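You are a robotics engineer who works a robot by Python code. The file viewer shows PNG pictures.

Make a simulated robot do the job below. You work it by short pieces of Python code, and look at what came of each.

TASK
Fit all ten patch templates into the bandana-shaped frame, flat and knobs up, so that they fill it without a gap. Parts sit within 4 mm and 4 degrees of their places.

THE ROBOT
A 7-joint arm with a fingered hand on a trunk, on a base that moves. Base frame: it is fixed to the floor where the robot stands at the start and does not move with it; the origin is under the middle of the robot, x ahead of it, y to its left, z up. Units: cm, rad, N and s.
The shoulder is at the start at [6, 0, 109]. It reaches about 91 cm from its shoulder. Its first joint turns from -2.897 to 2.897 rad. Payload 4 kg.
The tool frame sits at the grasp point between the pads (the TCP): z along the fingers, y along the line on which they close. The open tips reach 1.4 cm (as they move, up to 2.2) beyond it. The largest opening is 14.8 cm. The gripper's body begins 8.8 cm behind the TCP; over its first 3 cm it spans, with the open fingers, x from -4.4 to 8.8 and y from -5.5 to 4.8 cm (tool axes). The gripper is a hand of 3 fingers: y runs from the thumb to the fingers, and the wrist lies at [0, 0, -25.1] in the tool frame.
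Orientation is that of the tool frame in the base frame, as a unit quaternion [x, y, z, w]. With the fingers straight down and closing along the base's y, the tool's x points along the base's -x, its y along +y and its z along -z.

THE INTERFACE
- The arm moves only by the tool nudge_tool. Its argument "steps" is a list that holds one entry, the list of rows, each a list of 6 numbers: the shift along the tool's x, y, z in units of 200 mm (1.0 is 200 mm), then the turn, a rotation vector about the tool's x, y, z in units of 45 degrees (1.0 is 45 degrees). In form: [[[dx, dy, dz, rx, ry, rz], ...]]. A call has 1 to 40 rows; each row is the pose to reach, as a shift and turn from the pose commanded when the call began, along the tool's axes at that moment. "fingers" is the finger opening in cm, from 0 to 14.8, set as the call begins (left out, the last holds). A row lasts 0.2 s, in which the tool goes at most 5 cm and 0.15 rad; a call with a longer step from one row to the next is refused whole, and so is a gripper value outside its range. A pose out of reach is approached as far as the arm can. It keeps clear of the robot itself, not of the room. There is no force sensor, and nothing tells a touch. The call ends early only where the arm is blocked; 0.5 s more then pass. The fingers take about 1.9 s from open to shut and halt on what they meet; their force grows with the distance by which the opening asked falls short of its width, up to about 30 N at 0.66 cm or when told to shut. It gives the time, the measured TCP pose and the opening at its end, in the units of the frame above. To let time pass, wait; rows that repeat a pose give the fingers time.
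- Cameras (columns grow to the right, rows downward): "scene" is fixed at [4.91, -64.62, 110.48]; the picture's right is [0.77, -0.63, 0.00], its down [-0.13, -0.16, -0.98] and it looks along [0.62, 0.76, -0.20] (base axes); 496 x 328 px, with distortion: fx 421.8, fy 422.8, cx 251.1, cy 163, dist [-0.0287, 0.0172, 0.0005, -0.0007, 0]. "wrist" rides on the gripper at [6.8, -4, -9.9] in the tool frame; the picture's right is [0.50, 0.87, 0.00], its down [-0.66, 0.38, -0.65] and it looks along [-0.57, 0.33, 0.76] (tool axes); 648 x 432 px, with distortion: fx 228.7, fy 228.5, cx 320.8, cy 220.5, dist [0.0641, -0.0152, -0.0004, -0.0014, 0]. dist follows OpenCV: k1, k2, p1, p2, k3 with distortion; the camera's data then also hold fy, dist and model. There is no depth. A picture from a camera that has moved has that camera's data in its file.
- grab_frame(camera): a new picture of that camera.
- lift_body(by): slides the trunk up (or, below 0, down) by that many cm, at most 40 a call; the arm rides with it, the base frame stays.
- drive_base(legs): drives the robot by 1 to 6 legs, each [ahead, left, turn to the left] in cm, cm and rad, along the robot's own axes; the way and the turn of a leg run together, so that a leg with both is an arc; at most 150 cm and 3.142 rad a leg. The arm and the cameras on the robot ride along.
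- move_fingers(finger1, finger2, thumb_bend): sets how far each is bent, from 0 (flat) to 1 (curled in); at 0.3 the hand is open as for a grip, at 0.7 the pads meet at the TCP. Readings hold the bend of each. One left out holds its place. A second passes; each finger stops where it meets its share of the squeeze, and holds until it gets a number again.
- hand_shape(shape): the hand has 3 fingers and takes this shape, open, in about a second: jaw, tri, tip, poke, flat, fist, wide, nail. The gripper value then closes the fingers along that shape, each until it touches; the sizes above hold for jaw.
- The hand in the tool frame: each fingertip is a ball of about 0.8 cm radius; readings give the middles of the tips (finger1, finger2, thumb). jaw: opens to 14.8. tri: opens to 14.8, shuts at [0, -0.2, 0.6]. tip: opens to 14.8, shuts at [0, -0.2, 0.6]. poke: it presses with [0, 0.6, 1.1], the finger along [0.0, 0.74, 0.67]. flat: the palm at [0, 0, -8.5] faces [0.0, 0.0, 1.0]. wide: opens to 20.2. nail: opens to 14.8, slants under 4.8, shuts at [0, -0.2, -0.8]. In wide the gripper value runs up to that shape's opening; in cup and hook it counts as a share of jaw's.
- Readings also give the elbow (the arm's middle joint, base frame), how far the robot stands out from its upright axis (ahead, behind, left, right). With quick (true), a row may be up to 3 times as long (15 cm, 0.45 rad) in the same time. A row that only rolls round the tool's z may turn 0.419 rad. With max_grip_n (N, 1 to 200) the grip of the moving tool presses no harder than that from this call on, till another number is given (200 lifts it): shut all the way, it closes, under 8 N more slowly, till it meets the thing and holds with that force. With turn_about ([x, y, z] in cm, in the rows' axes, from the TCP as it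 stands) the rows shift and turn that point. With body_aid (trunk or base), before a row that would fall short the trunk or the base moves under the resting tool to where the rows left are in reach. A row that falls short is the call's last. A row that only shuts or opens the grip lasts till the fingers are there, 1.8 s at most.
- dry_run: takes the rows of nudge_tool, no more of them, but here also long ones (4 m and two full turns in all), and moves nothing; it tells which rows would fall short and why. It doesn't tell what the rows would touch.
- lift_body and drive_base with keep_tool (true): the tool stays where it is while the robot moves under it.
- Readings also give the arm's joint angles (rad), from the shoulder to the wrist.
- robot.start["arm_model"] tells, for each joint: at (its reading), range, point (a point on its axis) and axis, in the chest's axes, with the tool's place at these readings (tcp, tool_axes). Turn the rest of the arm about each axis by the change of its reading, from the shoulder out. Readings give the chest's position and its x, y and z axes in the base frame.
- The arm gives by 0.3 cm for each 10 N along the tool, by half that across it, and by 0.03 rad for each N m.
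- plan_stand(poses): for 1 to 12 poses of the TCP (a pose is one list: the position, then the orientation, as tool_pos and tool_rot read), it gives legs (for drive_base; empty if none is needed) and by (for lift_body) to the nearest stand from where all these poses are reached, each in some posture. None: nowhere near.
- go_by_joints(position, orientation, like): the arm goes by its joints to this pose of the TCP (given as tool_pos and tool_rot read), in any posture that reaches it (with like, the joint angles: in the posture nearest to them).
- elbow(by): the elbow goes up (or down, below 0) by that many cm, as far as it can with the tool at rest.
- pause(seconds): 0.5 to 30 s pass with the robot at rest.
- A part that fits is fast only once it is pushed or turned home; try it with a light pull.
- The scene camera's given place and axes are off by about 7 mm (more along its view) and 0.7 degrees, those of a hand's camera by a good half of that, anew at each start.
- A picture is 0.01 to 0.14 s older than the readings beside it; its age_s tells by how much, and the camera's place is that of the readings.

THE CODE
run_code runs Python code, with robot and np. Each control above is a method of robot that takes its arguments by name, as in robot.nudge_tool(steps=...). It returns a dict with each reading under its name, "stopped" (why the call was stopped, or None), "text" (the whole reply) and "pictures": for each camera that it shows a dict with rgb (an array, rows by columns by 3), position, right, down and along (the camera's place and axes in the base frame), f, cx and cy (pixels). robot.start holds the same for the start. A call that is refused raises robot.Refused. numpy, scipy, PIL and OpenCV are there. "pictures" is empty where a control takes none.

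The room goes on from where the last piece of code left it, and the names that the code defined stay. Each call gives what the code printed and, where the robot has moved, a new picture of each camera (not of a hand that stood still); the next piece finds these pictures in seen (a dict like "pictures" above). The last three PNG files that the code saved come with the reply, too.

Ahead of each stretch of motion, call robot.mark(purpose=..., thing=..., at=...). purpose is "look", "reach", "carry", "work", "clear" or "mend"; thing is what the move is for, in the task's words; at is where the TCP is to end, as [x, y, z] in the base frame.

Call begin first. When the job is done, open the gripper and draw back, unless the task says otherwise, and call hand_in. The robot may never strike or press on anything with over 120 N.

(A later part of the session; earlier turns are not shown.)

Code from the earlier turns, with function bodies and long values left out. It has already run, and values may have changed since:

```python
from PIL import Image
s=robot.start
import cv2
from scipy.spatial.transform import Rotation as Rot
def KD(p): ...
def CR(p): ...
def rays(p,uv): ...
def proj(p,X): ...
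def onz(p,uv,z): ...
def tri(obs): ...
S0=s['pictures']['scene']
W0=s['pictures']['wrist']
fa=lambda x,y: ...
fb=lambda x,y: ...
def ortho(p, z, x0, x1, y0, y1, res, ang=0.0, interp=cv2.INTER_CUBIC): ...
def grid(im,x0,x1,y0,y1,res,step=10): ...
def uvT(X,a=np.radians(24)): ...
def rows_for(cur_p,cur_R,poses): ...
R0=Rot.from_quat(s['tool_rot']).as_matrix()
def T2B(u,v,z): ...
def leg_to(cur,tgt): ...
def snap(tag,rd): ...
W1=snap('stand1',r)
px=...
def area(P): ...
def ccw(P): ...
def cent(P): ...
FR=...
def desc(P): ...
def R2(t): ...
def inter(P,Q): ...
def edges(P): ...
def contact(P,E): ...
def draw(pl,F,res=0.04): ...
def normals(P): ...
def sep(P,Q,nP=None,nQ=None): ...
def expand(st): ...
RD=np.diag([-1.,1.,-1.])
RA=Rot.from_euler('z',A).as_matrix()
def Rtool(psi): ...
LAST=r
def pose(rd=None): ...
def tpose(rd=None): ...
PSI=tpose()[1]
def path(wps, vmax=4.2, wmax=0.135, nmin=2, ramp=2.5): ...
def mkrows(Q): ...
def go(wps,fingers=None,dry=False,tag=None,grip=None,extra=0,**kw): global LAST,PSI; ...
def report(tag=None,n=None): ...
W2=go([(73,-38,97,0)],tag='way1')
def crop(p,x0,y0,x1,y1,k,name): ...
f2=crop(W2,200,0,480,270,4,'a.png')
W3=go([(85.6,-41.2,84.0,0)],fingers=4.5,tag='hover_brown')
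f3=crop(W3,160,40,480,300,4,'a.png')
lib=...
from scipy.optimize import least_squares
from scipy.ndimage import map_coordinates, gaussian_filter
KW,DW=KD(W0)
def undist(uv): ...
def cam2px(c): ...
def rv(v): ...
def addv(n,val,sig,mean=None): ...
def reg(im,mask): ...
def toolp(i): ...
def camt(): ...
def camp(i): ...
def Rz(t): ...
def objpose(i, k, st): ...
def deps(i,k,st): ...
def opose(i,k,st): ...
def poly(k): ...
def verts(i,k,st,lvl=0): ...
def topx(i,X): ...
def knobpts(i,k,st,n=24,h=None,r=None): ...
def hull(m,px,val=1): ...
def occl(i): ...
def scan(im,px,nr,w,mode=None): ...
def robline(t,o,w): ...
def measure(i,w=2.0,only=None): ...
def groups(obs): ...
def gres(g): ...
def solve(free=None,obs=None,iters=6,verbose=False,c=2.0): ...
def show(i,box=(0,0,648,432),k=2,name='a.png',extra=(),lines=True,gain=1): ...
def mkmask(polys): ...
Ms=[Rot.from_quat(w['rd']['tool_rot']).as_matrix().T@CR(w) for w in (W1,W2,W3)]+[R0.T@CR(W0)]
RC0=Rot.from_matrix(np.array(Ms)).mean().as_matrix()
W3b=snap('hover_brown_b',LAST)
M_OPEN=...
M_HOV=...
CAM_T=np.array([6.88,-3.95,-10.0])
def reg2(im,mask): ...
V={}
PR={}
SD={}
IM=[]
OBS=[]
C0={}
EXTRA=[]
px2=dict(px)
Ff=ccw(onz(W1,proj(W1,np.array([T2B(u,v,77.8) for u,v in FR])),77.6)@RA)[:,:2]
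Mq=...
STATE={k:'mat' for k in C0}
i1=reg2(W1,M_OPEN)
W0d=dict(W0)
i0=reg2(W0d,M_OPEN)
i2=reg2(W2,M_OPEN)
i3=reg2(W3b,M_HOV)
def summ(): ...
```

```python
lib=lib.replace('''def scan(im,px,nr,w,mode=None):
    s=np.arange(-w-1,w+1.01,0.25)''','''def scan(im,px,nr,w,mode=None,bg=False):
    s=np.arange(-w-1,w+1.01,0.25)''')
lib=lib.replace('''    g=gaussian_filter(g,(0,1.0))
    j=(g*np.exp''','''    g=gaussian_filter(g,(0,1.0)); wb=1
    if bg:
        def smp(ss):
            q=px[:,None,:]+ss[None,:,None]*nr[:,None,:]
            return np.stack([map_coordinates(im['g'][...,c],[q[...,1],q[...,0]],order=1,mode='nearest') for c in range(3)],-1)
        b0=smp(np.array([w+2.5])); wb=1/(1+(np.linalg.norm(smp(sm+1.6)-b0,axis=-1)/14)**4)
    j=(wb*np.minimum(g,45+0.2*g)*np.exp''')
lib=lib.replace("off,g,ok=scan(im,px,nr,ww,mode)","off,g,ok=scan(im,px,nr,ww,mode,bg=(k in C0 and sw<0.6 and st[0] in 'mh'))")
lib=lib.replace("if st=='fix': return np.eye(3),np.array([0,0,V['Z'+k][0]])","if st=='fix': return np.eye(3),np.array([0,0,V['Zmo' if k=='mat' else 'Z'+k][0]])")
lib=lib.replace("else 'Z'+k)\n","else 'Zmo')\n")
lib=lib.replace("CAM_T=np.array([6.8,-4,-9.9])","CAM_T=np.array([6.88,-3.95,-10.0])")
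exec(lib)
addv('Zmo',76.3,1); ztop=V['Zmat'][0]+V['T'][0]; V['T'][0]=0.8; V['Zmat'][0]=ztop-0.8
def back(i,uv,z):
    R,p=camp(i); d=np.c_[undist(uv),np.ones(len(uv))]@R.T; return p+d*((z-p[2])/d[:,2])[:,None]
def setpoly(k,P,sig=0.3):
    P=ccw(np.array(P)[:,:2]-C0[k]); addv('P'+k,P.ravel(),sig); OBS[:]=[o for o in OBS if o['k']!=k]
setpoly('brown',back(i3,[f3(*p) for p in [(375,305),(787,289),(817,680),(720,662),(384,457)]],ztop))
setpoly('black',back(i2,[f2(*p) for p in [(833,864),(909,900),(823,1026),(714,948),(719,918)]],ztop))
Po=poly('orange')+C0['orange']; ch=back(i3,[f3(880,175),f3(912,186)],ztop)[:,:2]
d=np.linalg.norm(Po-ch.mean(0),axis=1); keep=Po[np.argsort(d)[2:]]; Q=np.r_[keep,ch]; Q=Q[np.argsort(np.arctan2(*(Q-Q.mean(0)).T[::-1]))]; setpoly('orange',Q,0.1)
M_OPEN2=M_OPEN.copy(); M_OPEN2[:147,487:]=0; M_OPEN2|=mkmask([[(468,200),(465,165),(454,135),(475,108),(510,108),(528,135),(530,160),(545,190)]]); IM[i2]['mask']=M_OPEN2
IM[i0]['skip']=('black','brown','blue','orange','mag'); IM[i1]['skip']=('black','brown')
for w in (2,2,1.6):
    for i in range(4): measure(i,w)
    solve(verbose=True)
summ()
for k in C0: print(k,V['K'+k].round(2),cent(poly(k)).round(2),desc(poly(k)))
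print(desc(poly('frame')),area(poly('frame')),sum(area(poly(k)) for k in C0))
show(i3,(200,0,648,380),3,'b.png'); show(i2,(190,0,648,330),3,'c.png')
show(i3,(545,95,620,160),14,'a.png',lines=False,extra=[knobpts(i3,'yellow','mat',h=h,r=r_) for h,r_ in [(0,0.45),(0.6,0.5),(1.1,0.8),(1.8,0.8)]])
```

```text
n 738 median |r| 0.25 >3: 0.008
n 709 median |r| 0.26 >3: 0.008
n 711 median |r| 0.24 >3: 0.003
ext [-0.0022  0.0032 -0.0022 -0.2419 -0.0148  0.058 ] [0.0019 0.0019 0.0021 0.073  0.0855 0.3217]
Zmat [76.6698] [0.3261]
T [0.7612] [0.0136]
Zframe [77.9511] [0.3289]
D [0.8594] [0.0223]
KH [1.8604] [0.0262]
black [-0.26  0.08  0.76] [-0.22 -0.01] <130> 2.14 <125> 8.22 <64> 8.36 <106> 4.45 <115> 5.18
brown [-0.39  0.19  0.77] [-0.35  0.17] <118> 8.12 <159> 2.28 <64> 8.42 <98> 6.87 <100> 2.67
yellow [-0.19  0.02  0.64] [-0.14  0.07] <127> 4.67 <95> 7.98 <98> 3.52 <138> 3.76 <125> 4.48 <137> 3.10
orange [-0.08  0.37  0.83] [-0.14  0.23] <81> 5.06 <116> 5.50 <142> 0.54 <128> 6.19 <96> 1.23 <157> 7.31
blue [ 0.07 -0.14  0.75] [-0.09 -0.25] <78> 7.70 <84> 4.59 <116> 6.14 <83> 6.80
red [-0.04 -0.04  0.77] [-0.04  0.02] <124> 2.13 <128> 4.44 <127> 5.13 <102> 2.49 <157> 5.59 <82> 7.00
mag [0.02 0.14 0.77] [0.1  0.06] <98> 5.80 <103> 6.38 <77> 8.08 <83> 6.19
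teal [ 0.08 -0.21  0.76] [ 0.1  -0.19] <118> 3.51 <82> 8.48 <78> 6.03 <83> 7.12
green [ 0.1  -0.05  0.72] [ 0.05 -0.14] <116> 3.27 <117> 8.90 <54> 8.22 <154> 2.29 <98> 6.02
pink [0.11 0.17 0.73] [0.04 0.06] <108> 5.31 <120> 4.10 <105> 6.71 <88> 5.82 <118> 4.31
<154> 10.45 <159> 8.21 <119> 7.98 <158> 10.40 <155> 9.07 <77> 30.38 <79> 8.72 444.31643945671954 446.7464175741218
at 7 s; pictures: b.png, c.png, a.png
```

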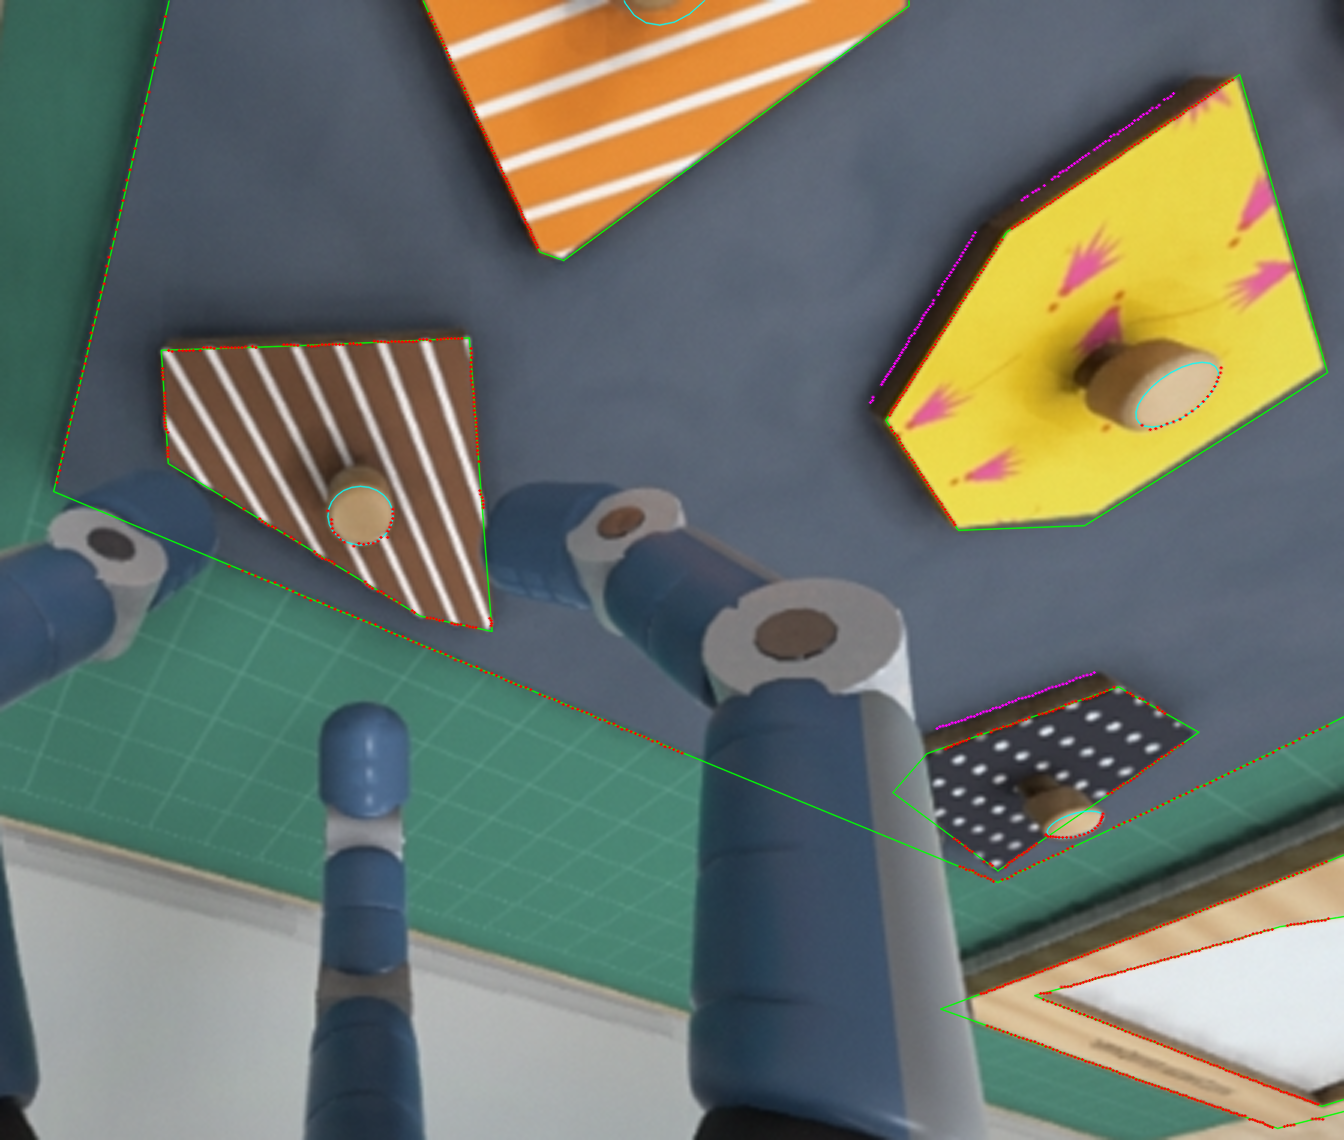

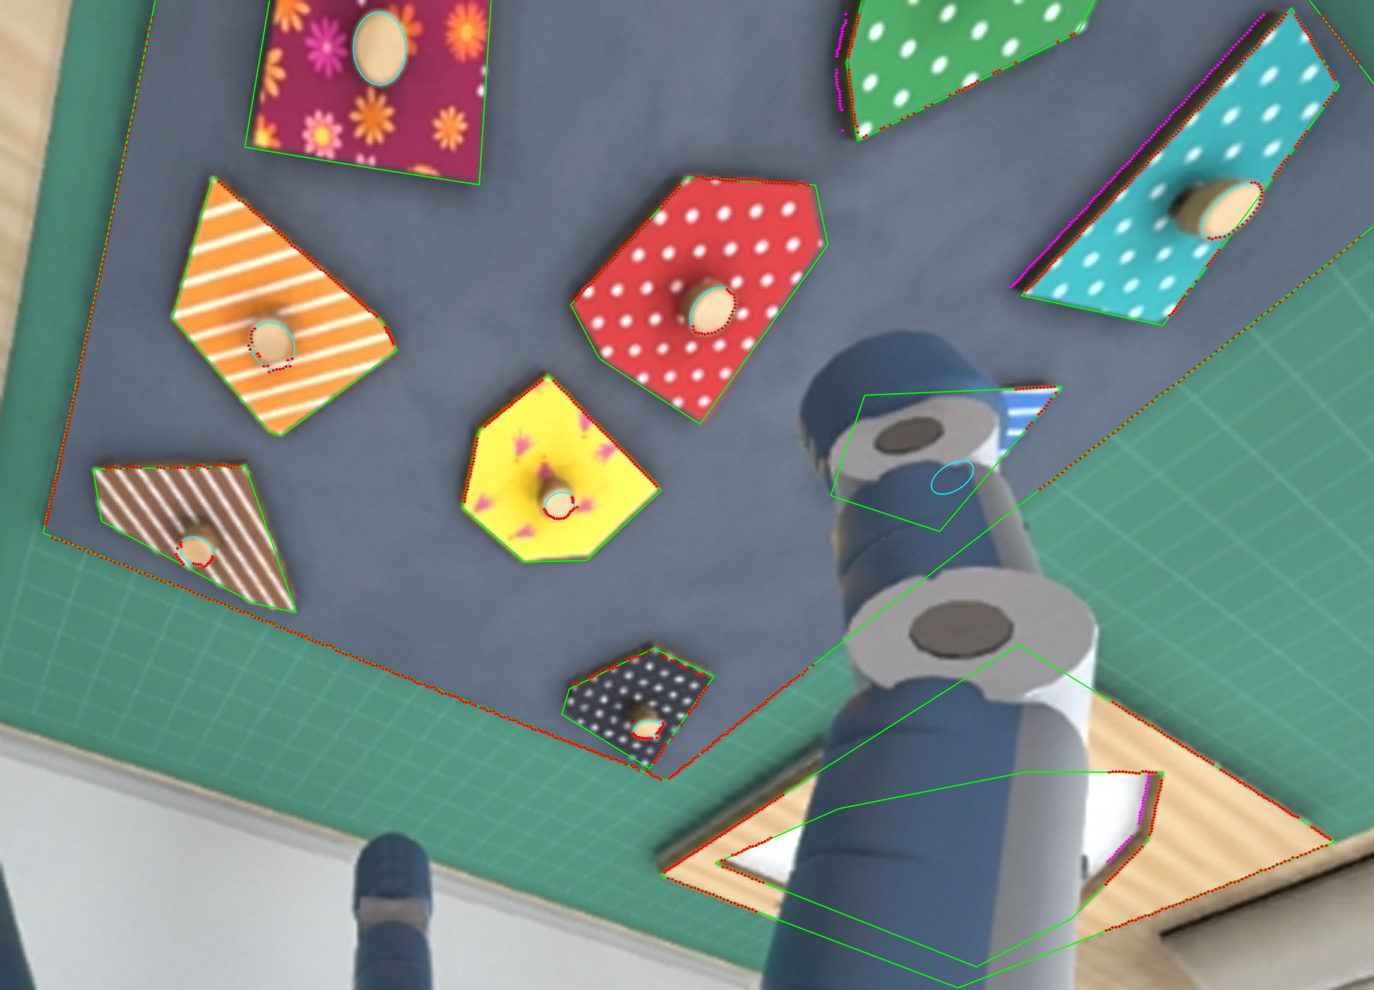

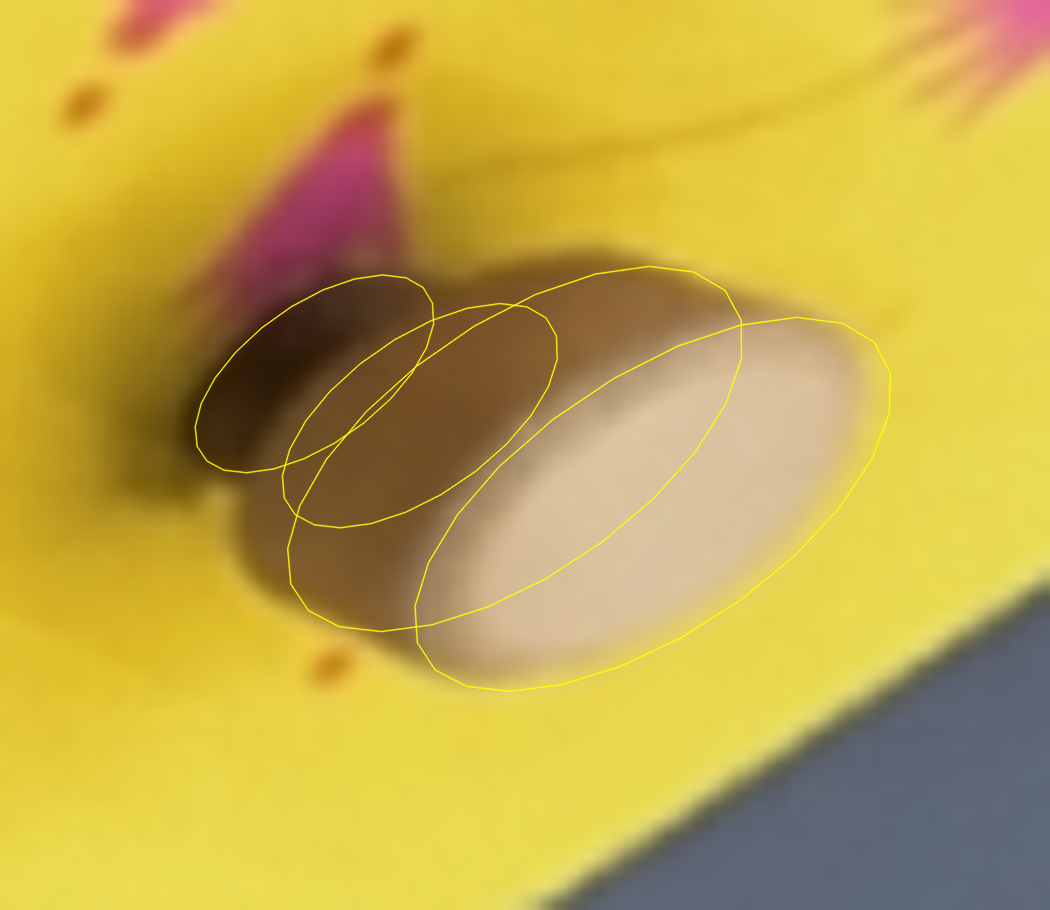

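```python
lib=lib.replace("    j=(wb*np.minimum(g,45+0.2*g)*np.exp","    lm=np.zeros(g.shape,bool); lm[:,1:-1]=(g[:,1:-1]>=g[:,:-2])&(g[:,1:-1]>=g[:,2:])&(g[:,1:-1]>7)\n    j=(lm*wb*np.minimum(g,45+0.2*g)*np.exp")
lib=lib.replace("wb=1/(1+(np.linalg.norm(smp(sm+1.6)-b0,axis=-1)/14)**4)","wb=1/(1+(np.linalg.norm(smp(sm+1.8)-b0,axis=-1)/(12+0.3*g))**4)")
exec(lib)
for w in (3,2,1.6):
    for i in range(4): measure(i,w)
    solve(verbose=True)
summ()
for k in C0: print(k,V['K'+k].round(2),cent(poly(k)).round(2),desc(poly(k)))
print(desc(poly('frame')),area(poly('frame')),sum(area(poly(k)) for k in C0))
show(i2,(190,0,648,330),3,'c.png')
def ballring(i,c,r_=0.8):
    Rt,pt=toolp(i); X=pt+Rt@np.array(c); _,pc=camp(i); d=X-pc; L=np.linalg.norm(d); d/=L
    a=np.cross(d,[0,0,1.]); a/=np.linalg.norm(a); b=np.cross(d,a); t=np.arange(24)*np.pi/12
    return X-d*r_*r_/L+r_*np.sqrt(1-(r_/L)**2)*(np.outer(np.cos(t),a)+np.outer(np.sin(t),b))
ex=[ballring(i2,c) for c in [(7.1,4.1,0.6),(-7.1,4.1,0.6),(0,-8.2,0.6)]]
ims=[]
for box in [(100,95,200,195),(270,250,370,350),(440,95,540,195)]:
    show(i2,box,5,'a.png',extra=ex,lines=False); ims.append(np.array(Image.open('a.png')))
Image.fromarray(np.hstack(ims)).save('a.png')
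```

```text
n 827 median |r| 0.33 >3: 0.031
n 820 median |r| 0.3 >3: 0.01
n 821 median |r| 0.3 >3: 0.002
ext [-0.0014  0.0035 -0.0022 -0.2738  0.0024  0.0587] [0.0018 0.0018 0.002  0.0651 0.067  0.3216]
Zmat [76.6892] [0.3248]
T [0.7609] [0.0135]
Zframe [77.9487] [0.327]
D [0.8556] [0.0205]
KH [1.8448] [0.021]
black [-0.26  0.08  0.76] [-0.18 -0.02] <128> 2.07 <128> 8.19 <63> 8.15 <107> 4.56 <114> 5.02
brown [-0.38  0.22  0.76] [-0.36  0.18] <118> 8.16 <158> 2.24 <65> 8.37 <99> 6.85 <100> 2.66
yellow [-0.19  0.04  0.66] [-0.15 -0.03] <131> 4.37 <95> 7.77 <98> 3.49 <138> 3.78 <125> 4.35 <132> 3.27
orange [-0.17  0.43  0.86] [-0.15  0.23] <81> 5.07 <116> 5.49 <139> 0.51 <132> 6.18 <95> 1.24 <157> 7.30
blue [ 0.06 -0.14  0.75] [-0.14 -0.3 ] <78> 7.66 <84> 4.62 <113> 6.10 <85> 6.54
red [-0.03 -0.03  0.77] [-0.02 -0.  ] <128> 2.10 <127> 4.25 <127> 5.10 <99> 2.74 <159> 5.42 <80> 6.87
mag [-0.    0.17  0.77] [0.03 0.15] <98> 5.55 <102> 6.28 <78> 7.75 <82> 6.15
teal [ 0.1  -0.21  0.76] [ 0.09 -0.2 ] <118> 3.50 <82> 8.41 <78> 6.00 <82> 7.09
green [ 0.09 -0.04  0.73] [ 0.08 -0.13] <118> 3.25 <116> 8.91 <54> 8.18 <154> 2.31 <98> 5.96
pink [0.09 0.2  0.72] [0.11 0.19] <109> 5.18 <123> 3.77 <103> 6.81 <88> 5.49 <118> 4.26
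<155> 10.36 <158> 8.19 <119> 7.97 <158> 10.38 <155> 9.07 <77> 30.46 <78> 8.75 442.9212691569087 435.4407635134163
at 7 s; pictures: c.png, a.png
```

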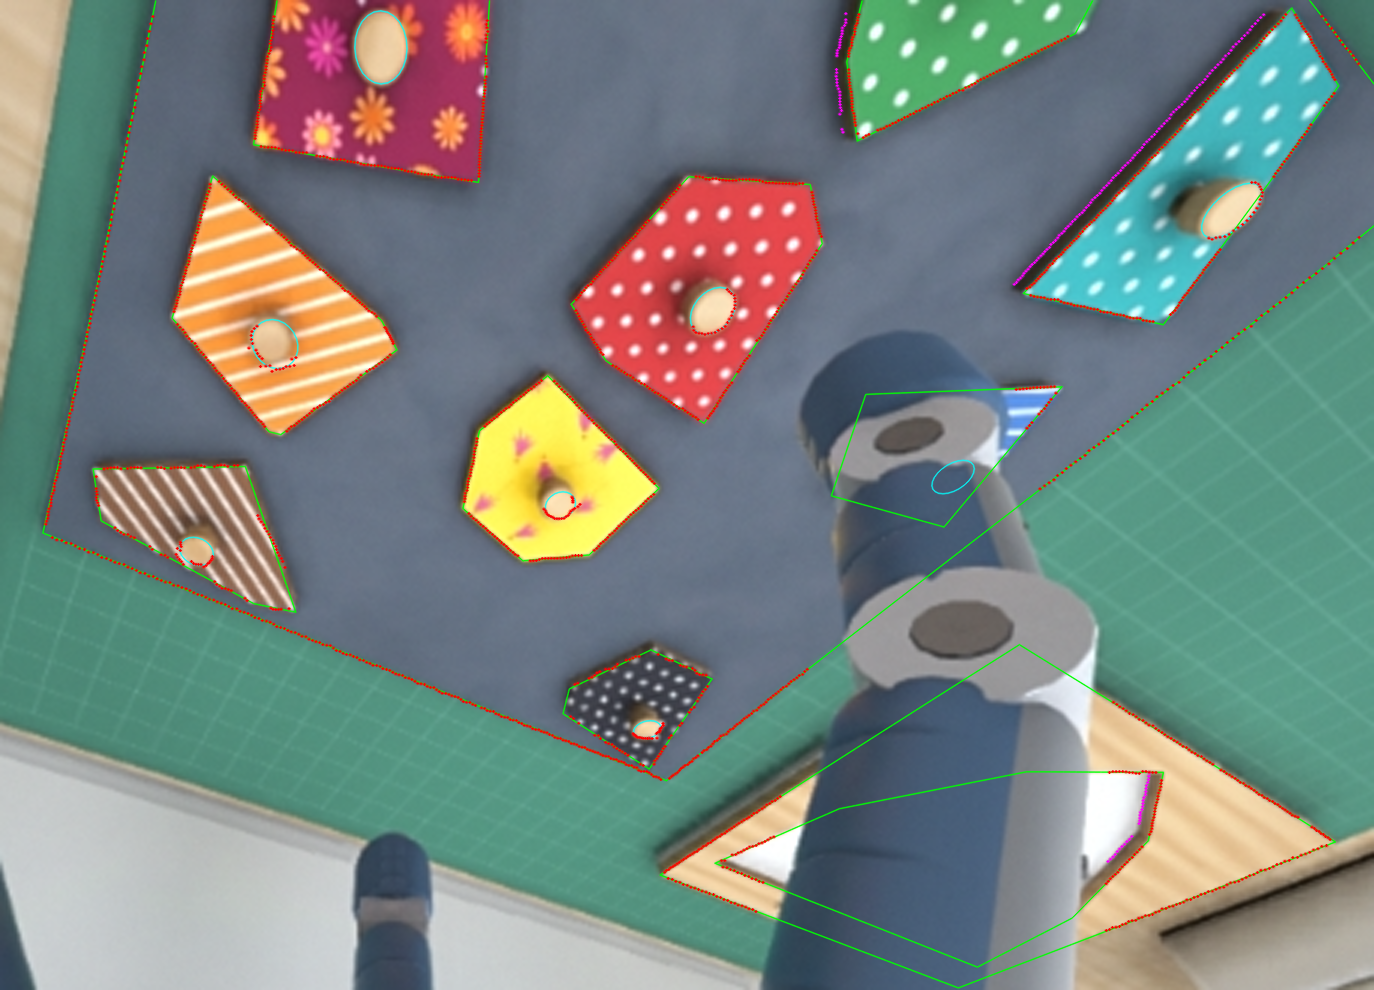

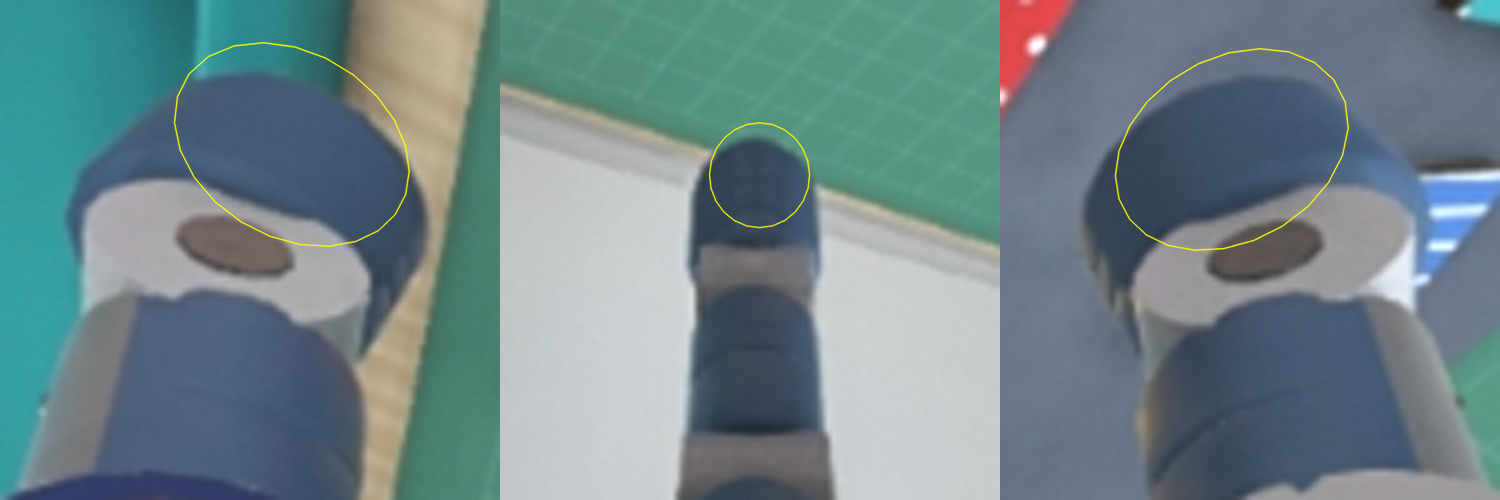

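```python
CURI=i3
def cur():
    if CURI is not None: return toolp(CURI)
    p,R=pose(); return RA.T@R,RA.T@p
def yaw_of(R):
    M=R@RD; a=np.arctan2(M[1,0]-M[0,1],M[0,0]+M[1,1]); return PSI+(a-PSI+np.pi)%(2*np.pi)-np.pi
def go(wps,fingers=None,dry=False,tag=None,grip=None,extra=0,level=True,**kw):
    global LAST,PSI,CURI
    R,p=cur(); psi=yaw_of(R)
    Q=path([np.r_[p,psi]]+[np.array(w,float) for w in wps],**kw)
    n=len(Q); tl=Rot.from_matrix(R@(Rz(psi)@RD).T).as_rotvec()
    rows=rows_for(p,R,[(q[:3],(rv(tl*(1-(j+1)/n))@Rz(q[3])@RD if level else Rz(q[3]-psi)@R)) for j,q in enumerate(Q)]); rows+=[rows[-1]]*extra
    if dry: return len(rows),robot.dry_run(steps=[rows])['text']
    args={}
    if fingers is not None: args['fingers']=fingers
    if grip is not None: args['max_grip_n']=grip
    LAST=robot.nudge_tool(steps=[rows],**args); PSI=Q[-1][3]; CURI=None
    return report(tag,len(rows))
def grip(f,n=None,tag=None):
    global LAST,CURI
    a={} if n is None else {'max_grip_n':n}
    LAST=robot.nudge_tool(steps=[[[0,0,0,0,0,0]]],fingers=f,**a); CURI=None
    print('tips',LAST['fingertips']); return report(tag,1)
def knob(k): return C0[k]+0.5*(V['K'+k][:2]+cent(poly(k)))
ZG=V['Zmat'][0]+V['T'][0]+1.2+0.6
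kb=knob('brown'); print(kb,ZG,cur()[1])
go([(kb[0],kb[1],ZG,0)],fingers=3.0,vmax=2.5)
print(LAST['fingertips'])
W4=snap('down_brown',LAST)
f4=crop(W4,220,110,420,290,6,'a.png')
```

```text
[ 85.96079243 -41.03948569] 79.25007086601697 [ 85.63505892 -41.07144751  83.88754841]
None rows 4 t 8.1 stopped None uvz [ 85.71 -41.43  79.29] psi -0.18 tilt [-0.05 -0.22] w 3.17 j [0.312, 1.222, -0.412, 0.932, 0.44, 1.059, -2.241] trunk [-52.5, 6.5]
[[2.03, 1.18, 0.61], [-2.18, 1.23, 0.62], [-0.02, -2.38, 0.48]]
at 8 s; pictures: scene, wrist, a.png
```

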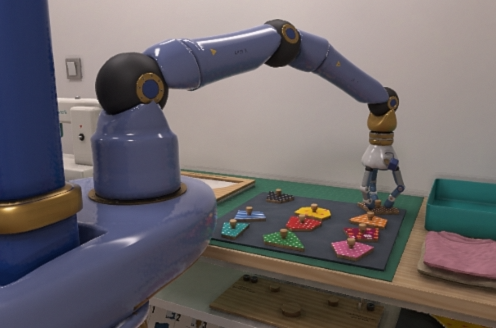

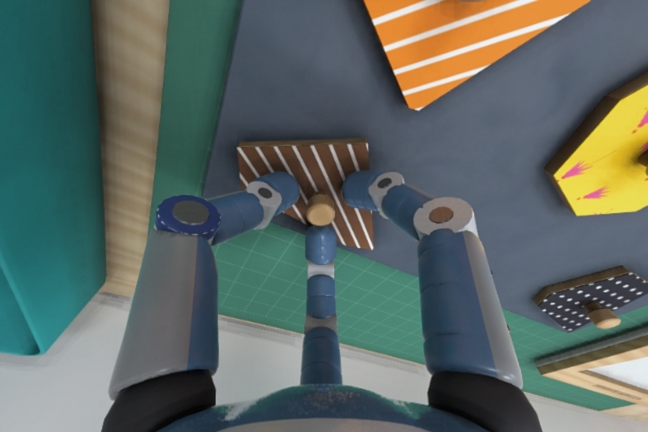

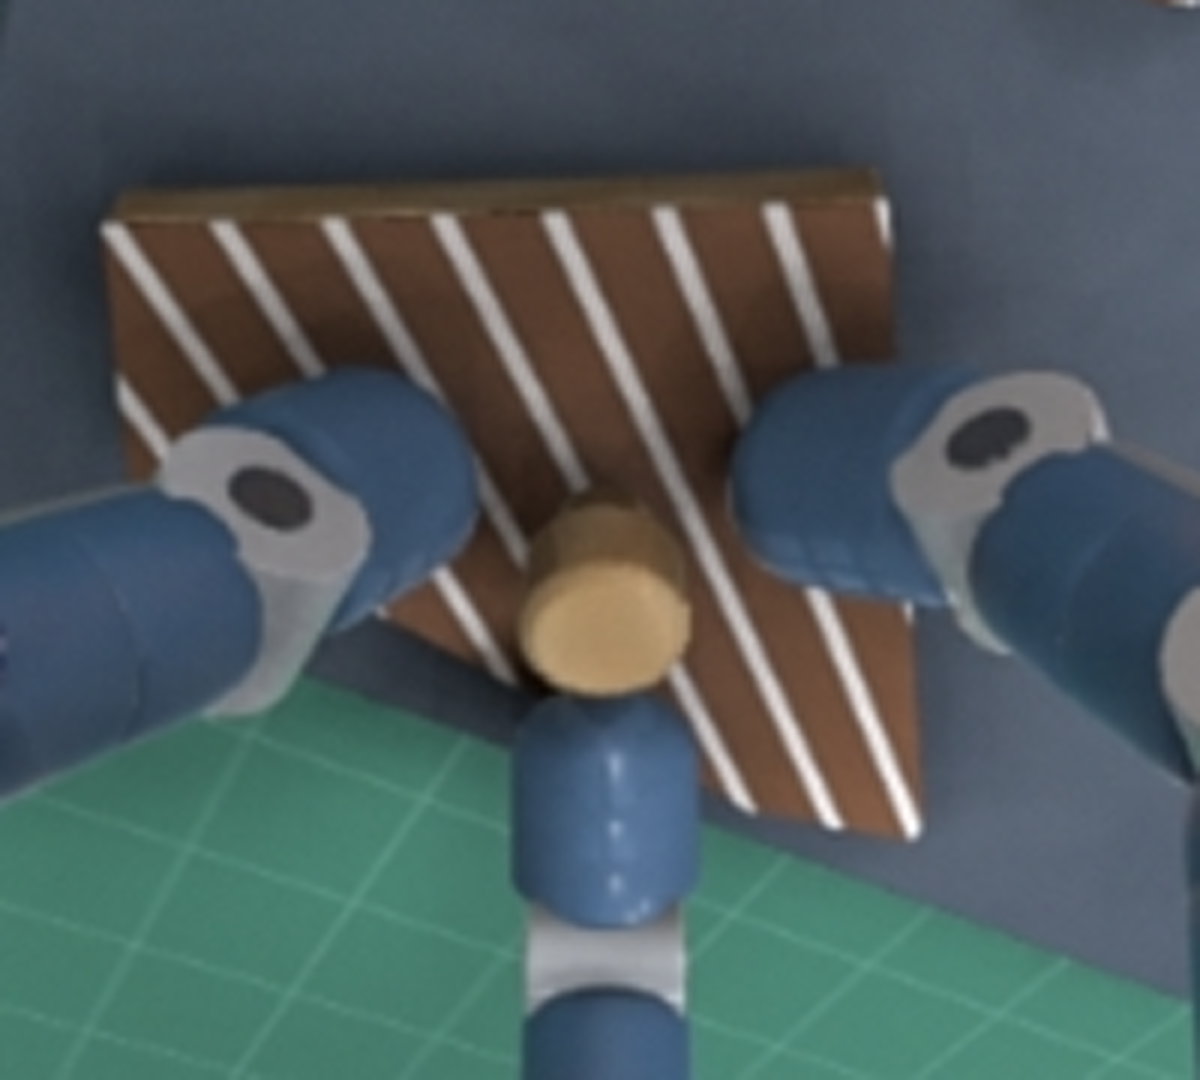

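```python
M_DN=mkmask([[(100,432),(108,370),(145,235),(152,205),(180,192),(210,196),(243,187),(252,178),(280,168),(296,176),(303,195),(294,210),(272,219),(262,232),(221,247),(222,432)],
 [(420,432),(419,243),(385,224),(372,214),(346,208),(338,190),(350,169),(398,168),(408,182),(440,195),(470,198),(480,232),(525,360),(535,432)],
 [(298,400),(302,232),(320,222),(340,232),(345,400)],[(150,432),(220,400),(320,380),(430,400),(480,432)]])
i4=reg2(W4,M_DN)
print('cam reading tool pos',(RA.T@W4['position']-RA.T@CR(W4)@RC0.T@CAM_T).round(2),'tool reading',tpose()[0].round(2))
def fit(i,ws=(4,2.5,1.6),free=None):
    for w in ws:
        measure(i,w); solve(free=['im%d'%i]+list(free or []),obs=[o for o in OBS if o['i']==i or o['st'] in (free or [])])
def tinfo(i):
    R,p=toolp(i); print('est',p.round(2),'psi',round(np.degrees(yaw_of(R)),2),'tilt',np.degrees(R[:2,2]).round(2),'d',V['im%d'%i].round(3))
fit(i4); tinfo(i4)
solve(verbose=True); measure(i4,1.6); solve(verbose=True); summ(); tinfo(i3); tinfo(i4); print(knob('brown'))
show(i4,(190,0,648,400),3,'a.png',extra=[ballring(i4,c) for c in LAST['fingertips']])
```

```text
cam reading tool pos [ 85.63 -41.44  79.24] tool reading [ 85.71 -41.43  79.29]
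est [ 85.74 -41.5   79.16] psi -0.24 tilt [-0.17 -0.26] d [ 0.     0.002 -0.001  0.078 -0.068 -0.106]
n 898 median |r| 0.32 >3: 0.002
n 900 median |r| 0.33 >3: 0.006
ext [-0.0013  0.0039 -0.0019 -0.3102 -0.0156  0.0742] [0.0016 0.0016 0.0018 0.0563 0.0571 0.3214]
Zmat [76.7149] [0.3236]
T [0.7695] [0.0078]
Zframe [77.9825] [0.3247]
D [0.8536] [0.0152]
KH [1.8628] [0.0165]
est [ 85.6  -41.05  83.92] psi -0.19 tilt [-0.34  0.13] d [ 0.    -0.    -0.     0.012  0.024  0.017]
est [ 85.71 -41.47  79.2 ] psi -0.23 tilt [-0.13 -0.26] d [ 0.     0.001 -0.001  0.04  -0.038 -0.067]
[ 85.95040756 -41.0286137 ]
at 8 s; pictures: a.png
```

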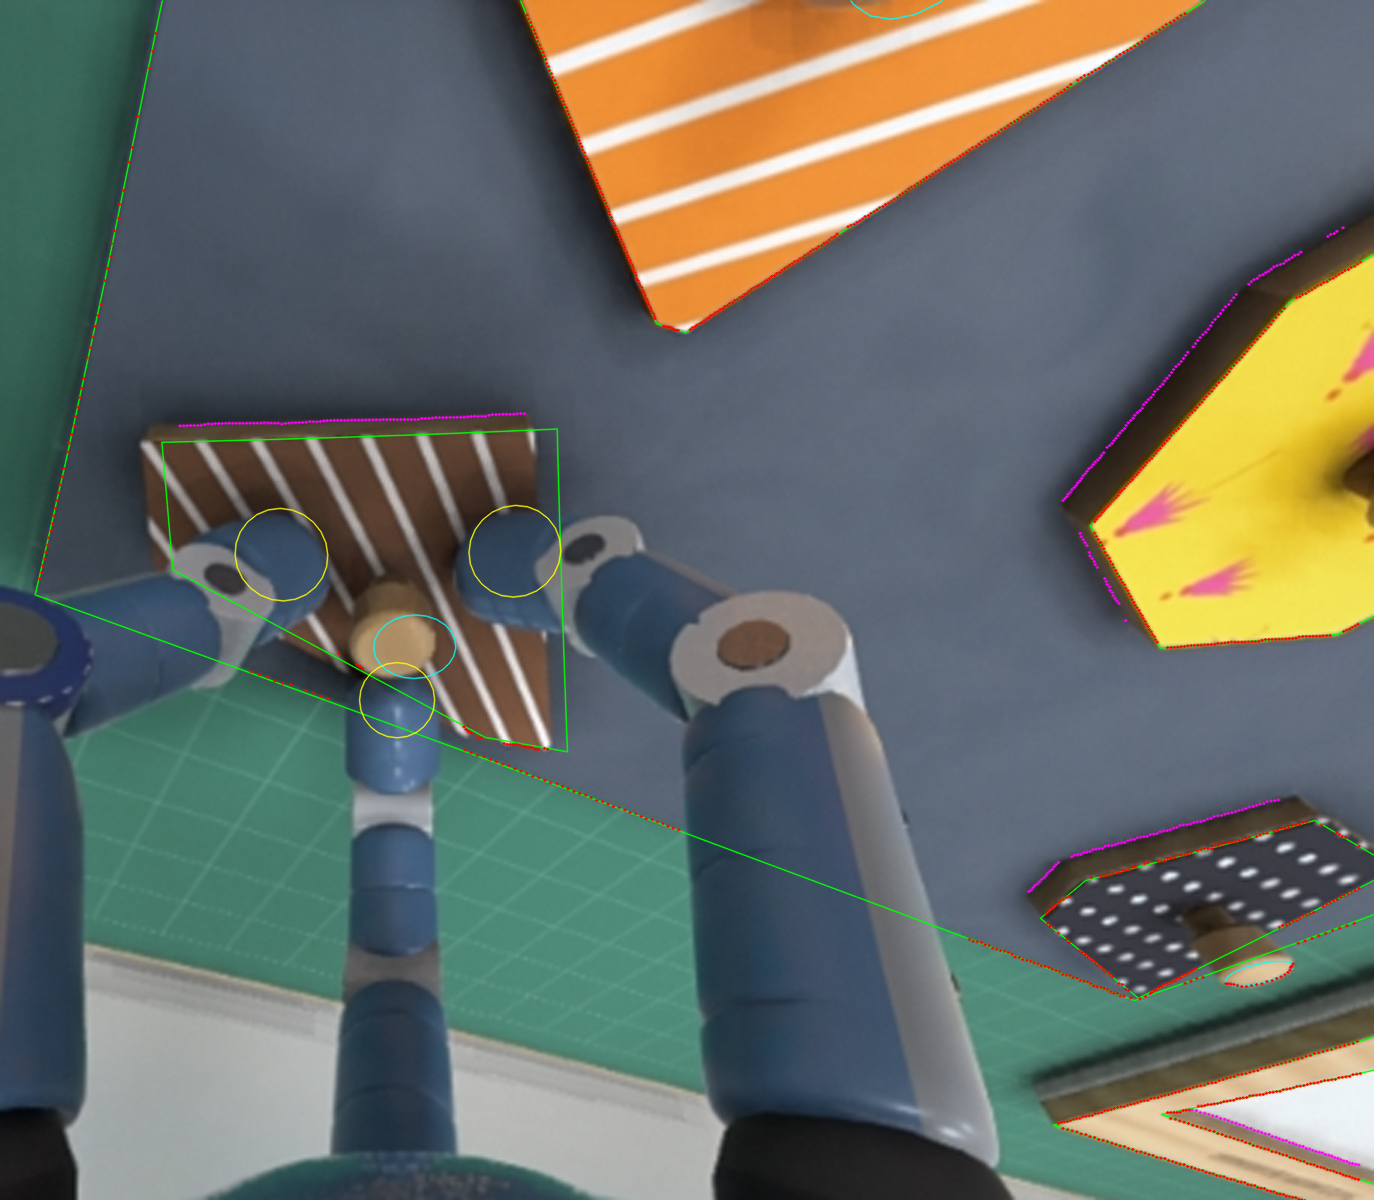

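```python
print(LAST['text'])
S4=seen['scene']
ims=[]
for p in (S0,S4):
    ims.append(cv2.resize(p['rgb'][175:235,345:410],None,fx=11,fy=11,interpolation=cv2.INTER_CUBIC))
Image.fromarray(np.hstack(ims)).save('a.png')
addv('m_brown',np.r_[C0['brown']+[0.05,-0.42],0],[1,1,0.2]); IM[i4]['st']['brown']='m_brown'
fit(i4,free=['m_brown']); print(V['m_brown'][:2]-C0['brown'],np.degrees(V['m_brown'][2])); tinfo(i4)
R,t=objpose(i4,'brown','m_brown'); print('knob',t+R@np.r_[V['Kbrown'][:2],0])
show(i4,(230,130,400,280),8,'b.png',extra=[ballring(i4,c) for c in LAST['fingertips']],gain=1.6)
```

```text
t: 8.1
tool_pos: [95.12, -3.82, 79.29]
tool_rot: [-0.202, 0.979, -0.002, 0.0]
width: 3.17
shape: jaw
bend: [0.62, 0.61, 0.61]
fingertips: [[2.03, 1.18, 0.61], [-2.18, 1.23, 0.62], [-0.02, -2.38, 0.48]]
joint angles: [0.312, 1.222, -0.412, 0.932, 0.44, 1.059, -2.241]
elbow: [65.81, 2.49, 117.49]
joints allow a turn about the tool's z of: [5.411, -1.047]
trunk travel left (down, up): [-52.5, 6.5]
robot x, y, heading: [27.6, -2.2, 0.42]
stands out: [66.8, 33.9, 33.0, 36.0]
chest position: [27.87, -1.91, 109.02]
chest axes: [[0.9128, 0.4085, 0.0], [-0.4085, 0.9128, -0.0001], [0.0, 0.0001, 1.0]]
[ 0.22033378 -0.31640046] 0.06277899724187987
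est [ 85.71 -41.47  79.22] psi -0.23 tilt [-0.05 -0.3 ] d [-0.    -0.    -0.001  0.039 -0.037 -0.047]
knob [ 86.15069521 -41.33452901  77.4843294 ]
at 8 s; pictures: a.png, b.png
```

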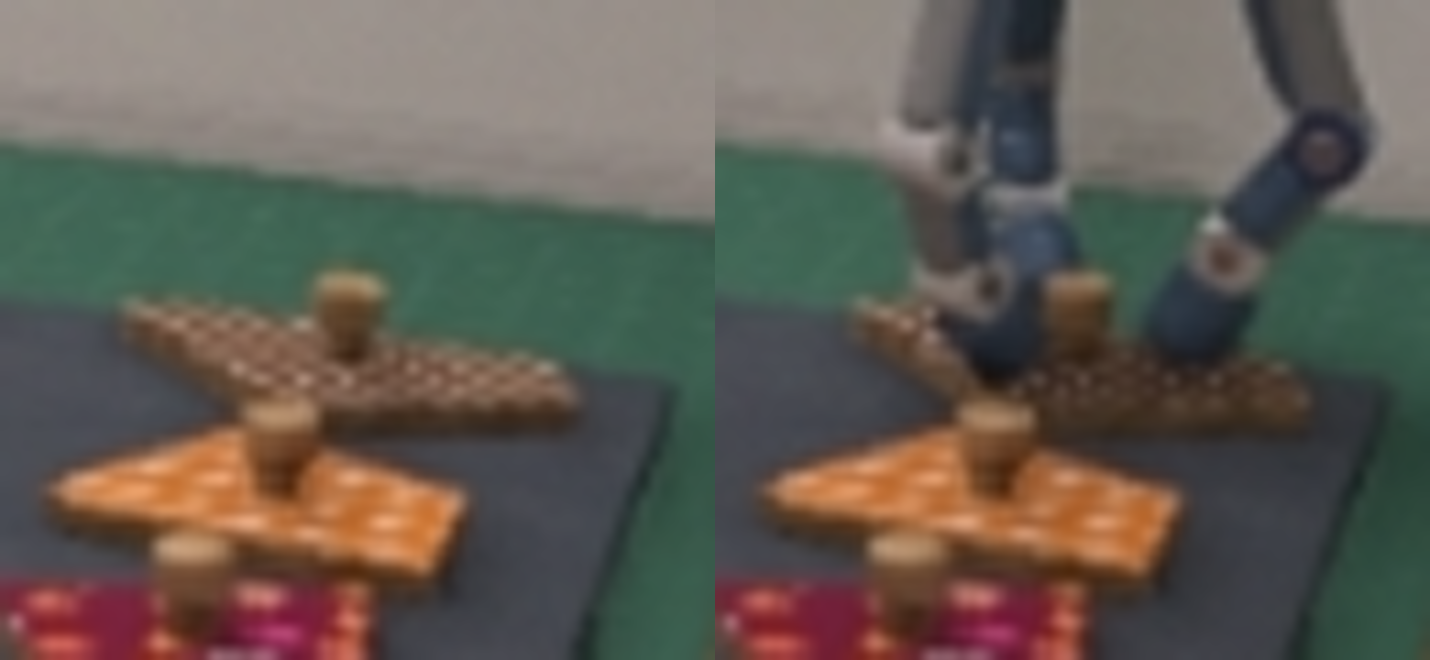

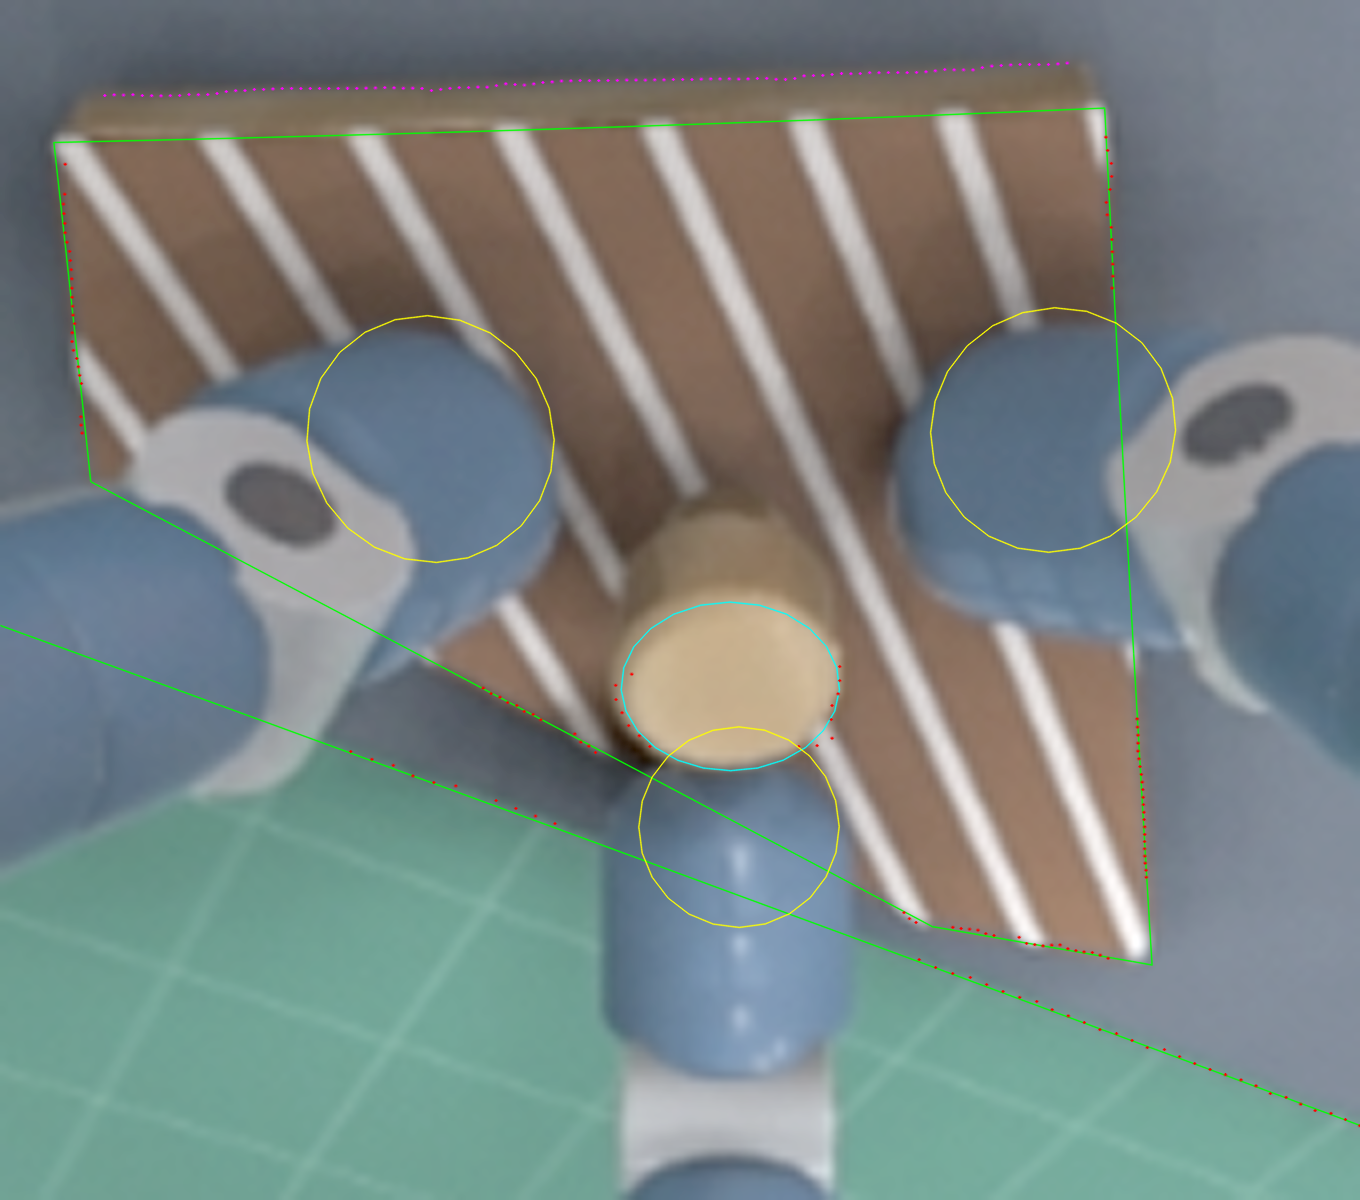

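```python
z8=lambda L:[(230+(x+.5)/8-.5,130+(y+.5)/8-.5) for x,y in L]
z5=lambda L,ox,oy,sh:[(ox+(x-sh+.5)/5-.5,oy+(y+.5)/5-.5) for x,y in L]
def dd(c,sl):
    r_=-np.array([c[0],c[1],0.]); r_/=np.linalg.norm(r_); return np.cos(sl)*np.array([0,0,1.])+np.sin(sl)*r_
sl=np.radians(35)
TIPS=[((-0.0,-2.38,0.55),sl,z8([(400,326),(460,340),(510,375),(545,425),(562,485),(548,550)])),
((2.05,1.18,0.6),sl,z8([(1020,330),(965,345),(925,385),(900,435),(892,490),(905,550),(945,595)])),
((0,-8.2,0.6),0,z5([(200,80),(260,73),(320,92),(370,125)],100,95,0)),
((7.1,4.1,0.6),0,z5([(1150,115),(1200,85),(1260,76),(1320,88)],440,95,1000)),
((-7.1,4.1,0.6),0,z5([(715,160),(735,143),(760,138),(785,147),(803,168)],270,250,500))]
def tipres(x,fix=None):
    Rc=RC0@rv(V['ext'][:3]); tc=CAM_T+x[:3]; out=[]
    for c,s_,pts in TIPS:
        c=np.array(c)-x[3]*dd(c,s_); d=np.c_[undist(pts),np.ones(len(pts))]@Rc.T; d/=np.linalg.norm(d,axis=1,keepdims=True)
        out+=list(np.linalg.norm(np.cross(d,c-tc),axis=1)-x[4])
    return np.array(out)/0.03
o=least_squares(tipres,[0,0,0,0,0.9]); print(o.x.round(3),np.sqrt(np.diag(np.linalg.inv(o.jac.T@o.jac))).round(3),o.fun.round(1))
for dl in (0,0.15,0.3):
    o=least_squares(lambda y:tipres(np.r_[y[:3],dl,y[3]]),[0,0,0,0.9]); print(dl,o.x.round(3),o.cost)
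for n in list(V):
    if n[0]=='P': PR[n]=(V[n].copy(),np.full(len(V[n]),3.0))
    if n[0]=='K' and n!='KH': PR[n]=(V[n].copy(),np.array([3,3,0.1]))
    if n[0]=='Z': PR[n]=(V[n].copy(),np.array([10.]))
solve(verbose=True,iters=10); summ()
```

```text
[ 0.031 -0.075  0.243  0.138  0.999] [0.027 0.018 0.053 0.064 0.027] [ 2.3  1.9  1.3  0.9  1.1  0.3  1.8  3.1  2.1  1.2  0.6  0.3 -1.3 -1.9
 -1.4 -1.7 -1.4 -1.4 -0.5 -0.9 -0.5 -3.3 -1.1  0.1 -0.1 -1.3]
0 [-0.02  -0.046  0.344  0.944] 33.071889232688456
0.15 [ 0.035 -0.077  0.234  1.004] 30.37369694339749
0.3 [ 0.09  -0.109  0.128  1.066] 33.39506922223145
n 919 median |r| 0.31 >3: 0.002
ext [-0.0008  0.0036 -0.0026 -0.1032  0.1164  0.0149] [0.0017 0.0018 0.0023 0.2216 0.2043 0.3488]
Zmat [76.8116] [0.3526]
T [0.7719] [0.0079]
Zframe [78.0856] [0.3537]
D [0.8539] [0.0153]
KH [1.8669] [0.0165]
at 8 s; pictures: none, as the robot has not moved
```

```python
PR['ext']=(np.array([0,0,0,0.03,-0.07,0.1]),np.array([0.007]*3+[0.12,0.12,0.15])); solve(iters=6); summ()
LAST=robot.nudge_tool(steps=[[[0,0,-0.2/20,0,0,0]]*4],fingers=0,max_grip_n=15); CURI=None
W5=report('grip_brown'); print(LAST['fingertips'],LAST['bend'])
f5=crop(W5,220,110,420,290,6,'a.png')
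S5=robot.grab_frame(camera='scene')['pictures']['scene']
Image.fromarray(np.hstack([cv2.resize(p['rgb'][175:235,345:410],None,fx=11,fy=11,interpolation=cv2.INTER_CUBIC) for p in (S4,S5)])).save('b.png')
```

```text
ext [-0.001   0.0033 -0.0021  0.0028 -0.027   0.1026] [0.0017 0.0016 0.0021 0.1106 0.1082 0.1499]
Zmat [76.7123] [0.1583]
T [0.7723] [0.0078]
Zframe [77.9881] [0.1606]
D [0.8546] [0.0153]
KH [1.8685] [0.0165]
grip_brown rows None t 9.4 stopped None uvz [ 85.76 -41.34  79.52] psi -0.18 tilt [-0.05 -0.22] w 1.08 j [0.293, 1.229, -0.45, 0.934, 0.482, 1.065, -2.258] trunk [-52.5, 6.5]
[[1.14, 0.54, 0.58], [-1.2, 0.69, 0.6], [-0.03, -1.3, 0.66]] [0.68, 0.67, 0.67]
at 9 s; pictures: scene, wrist, a.png, b.png
```

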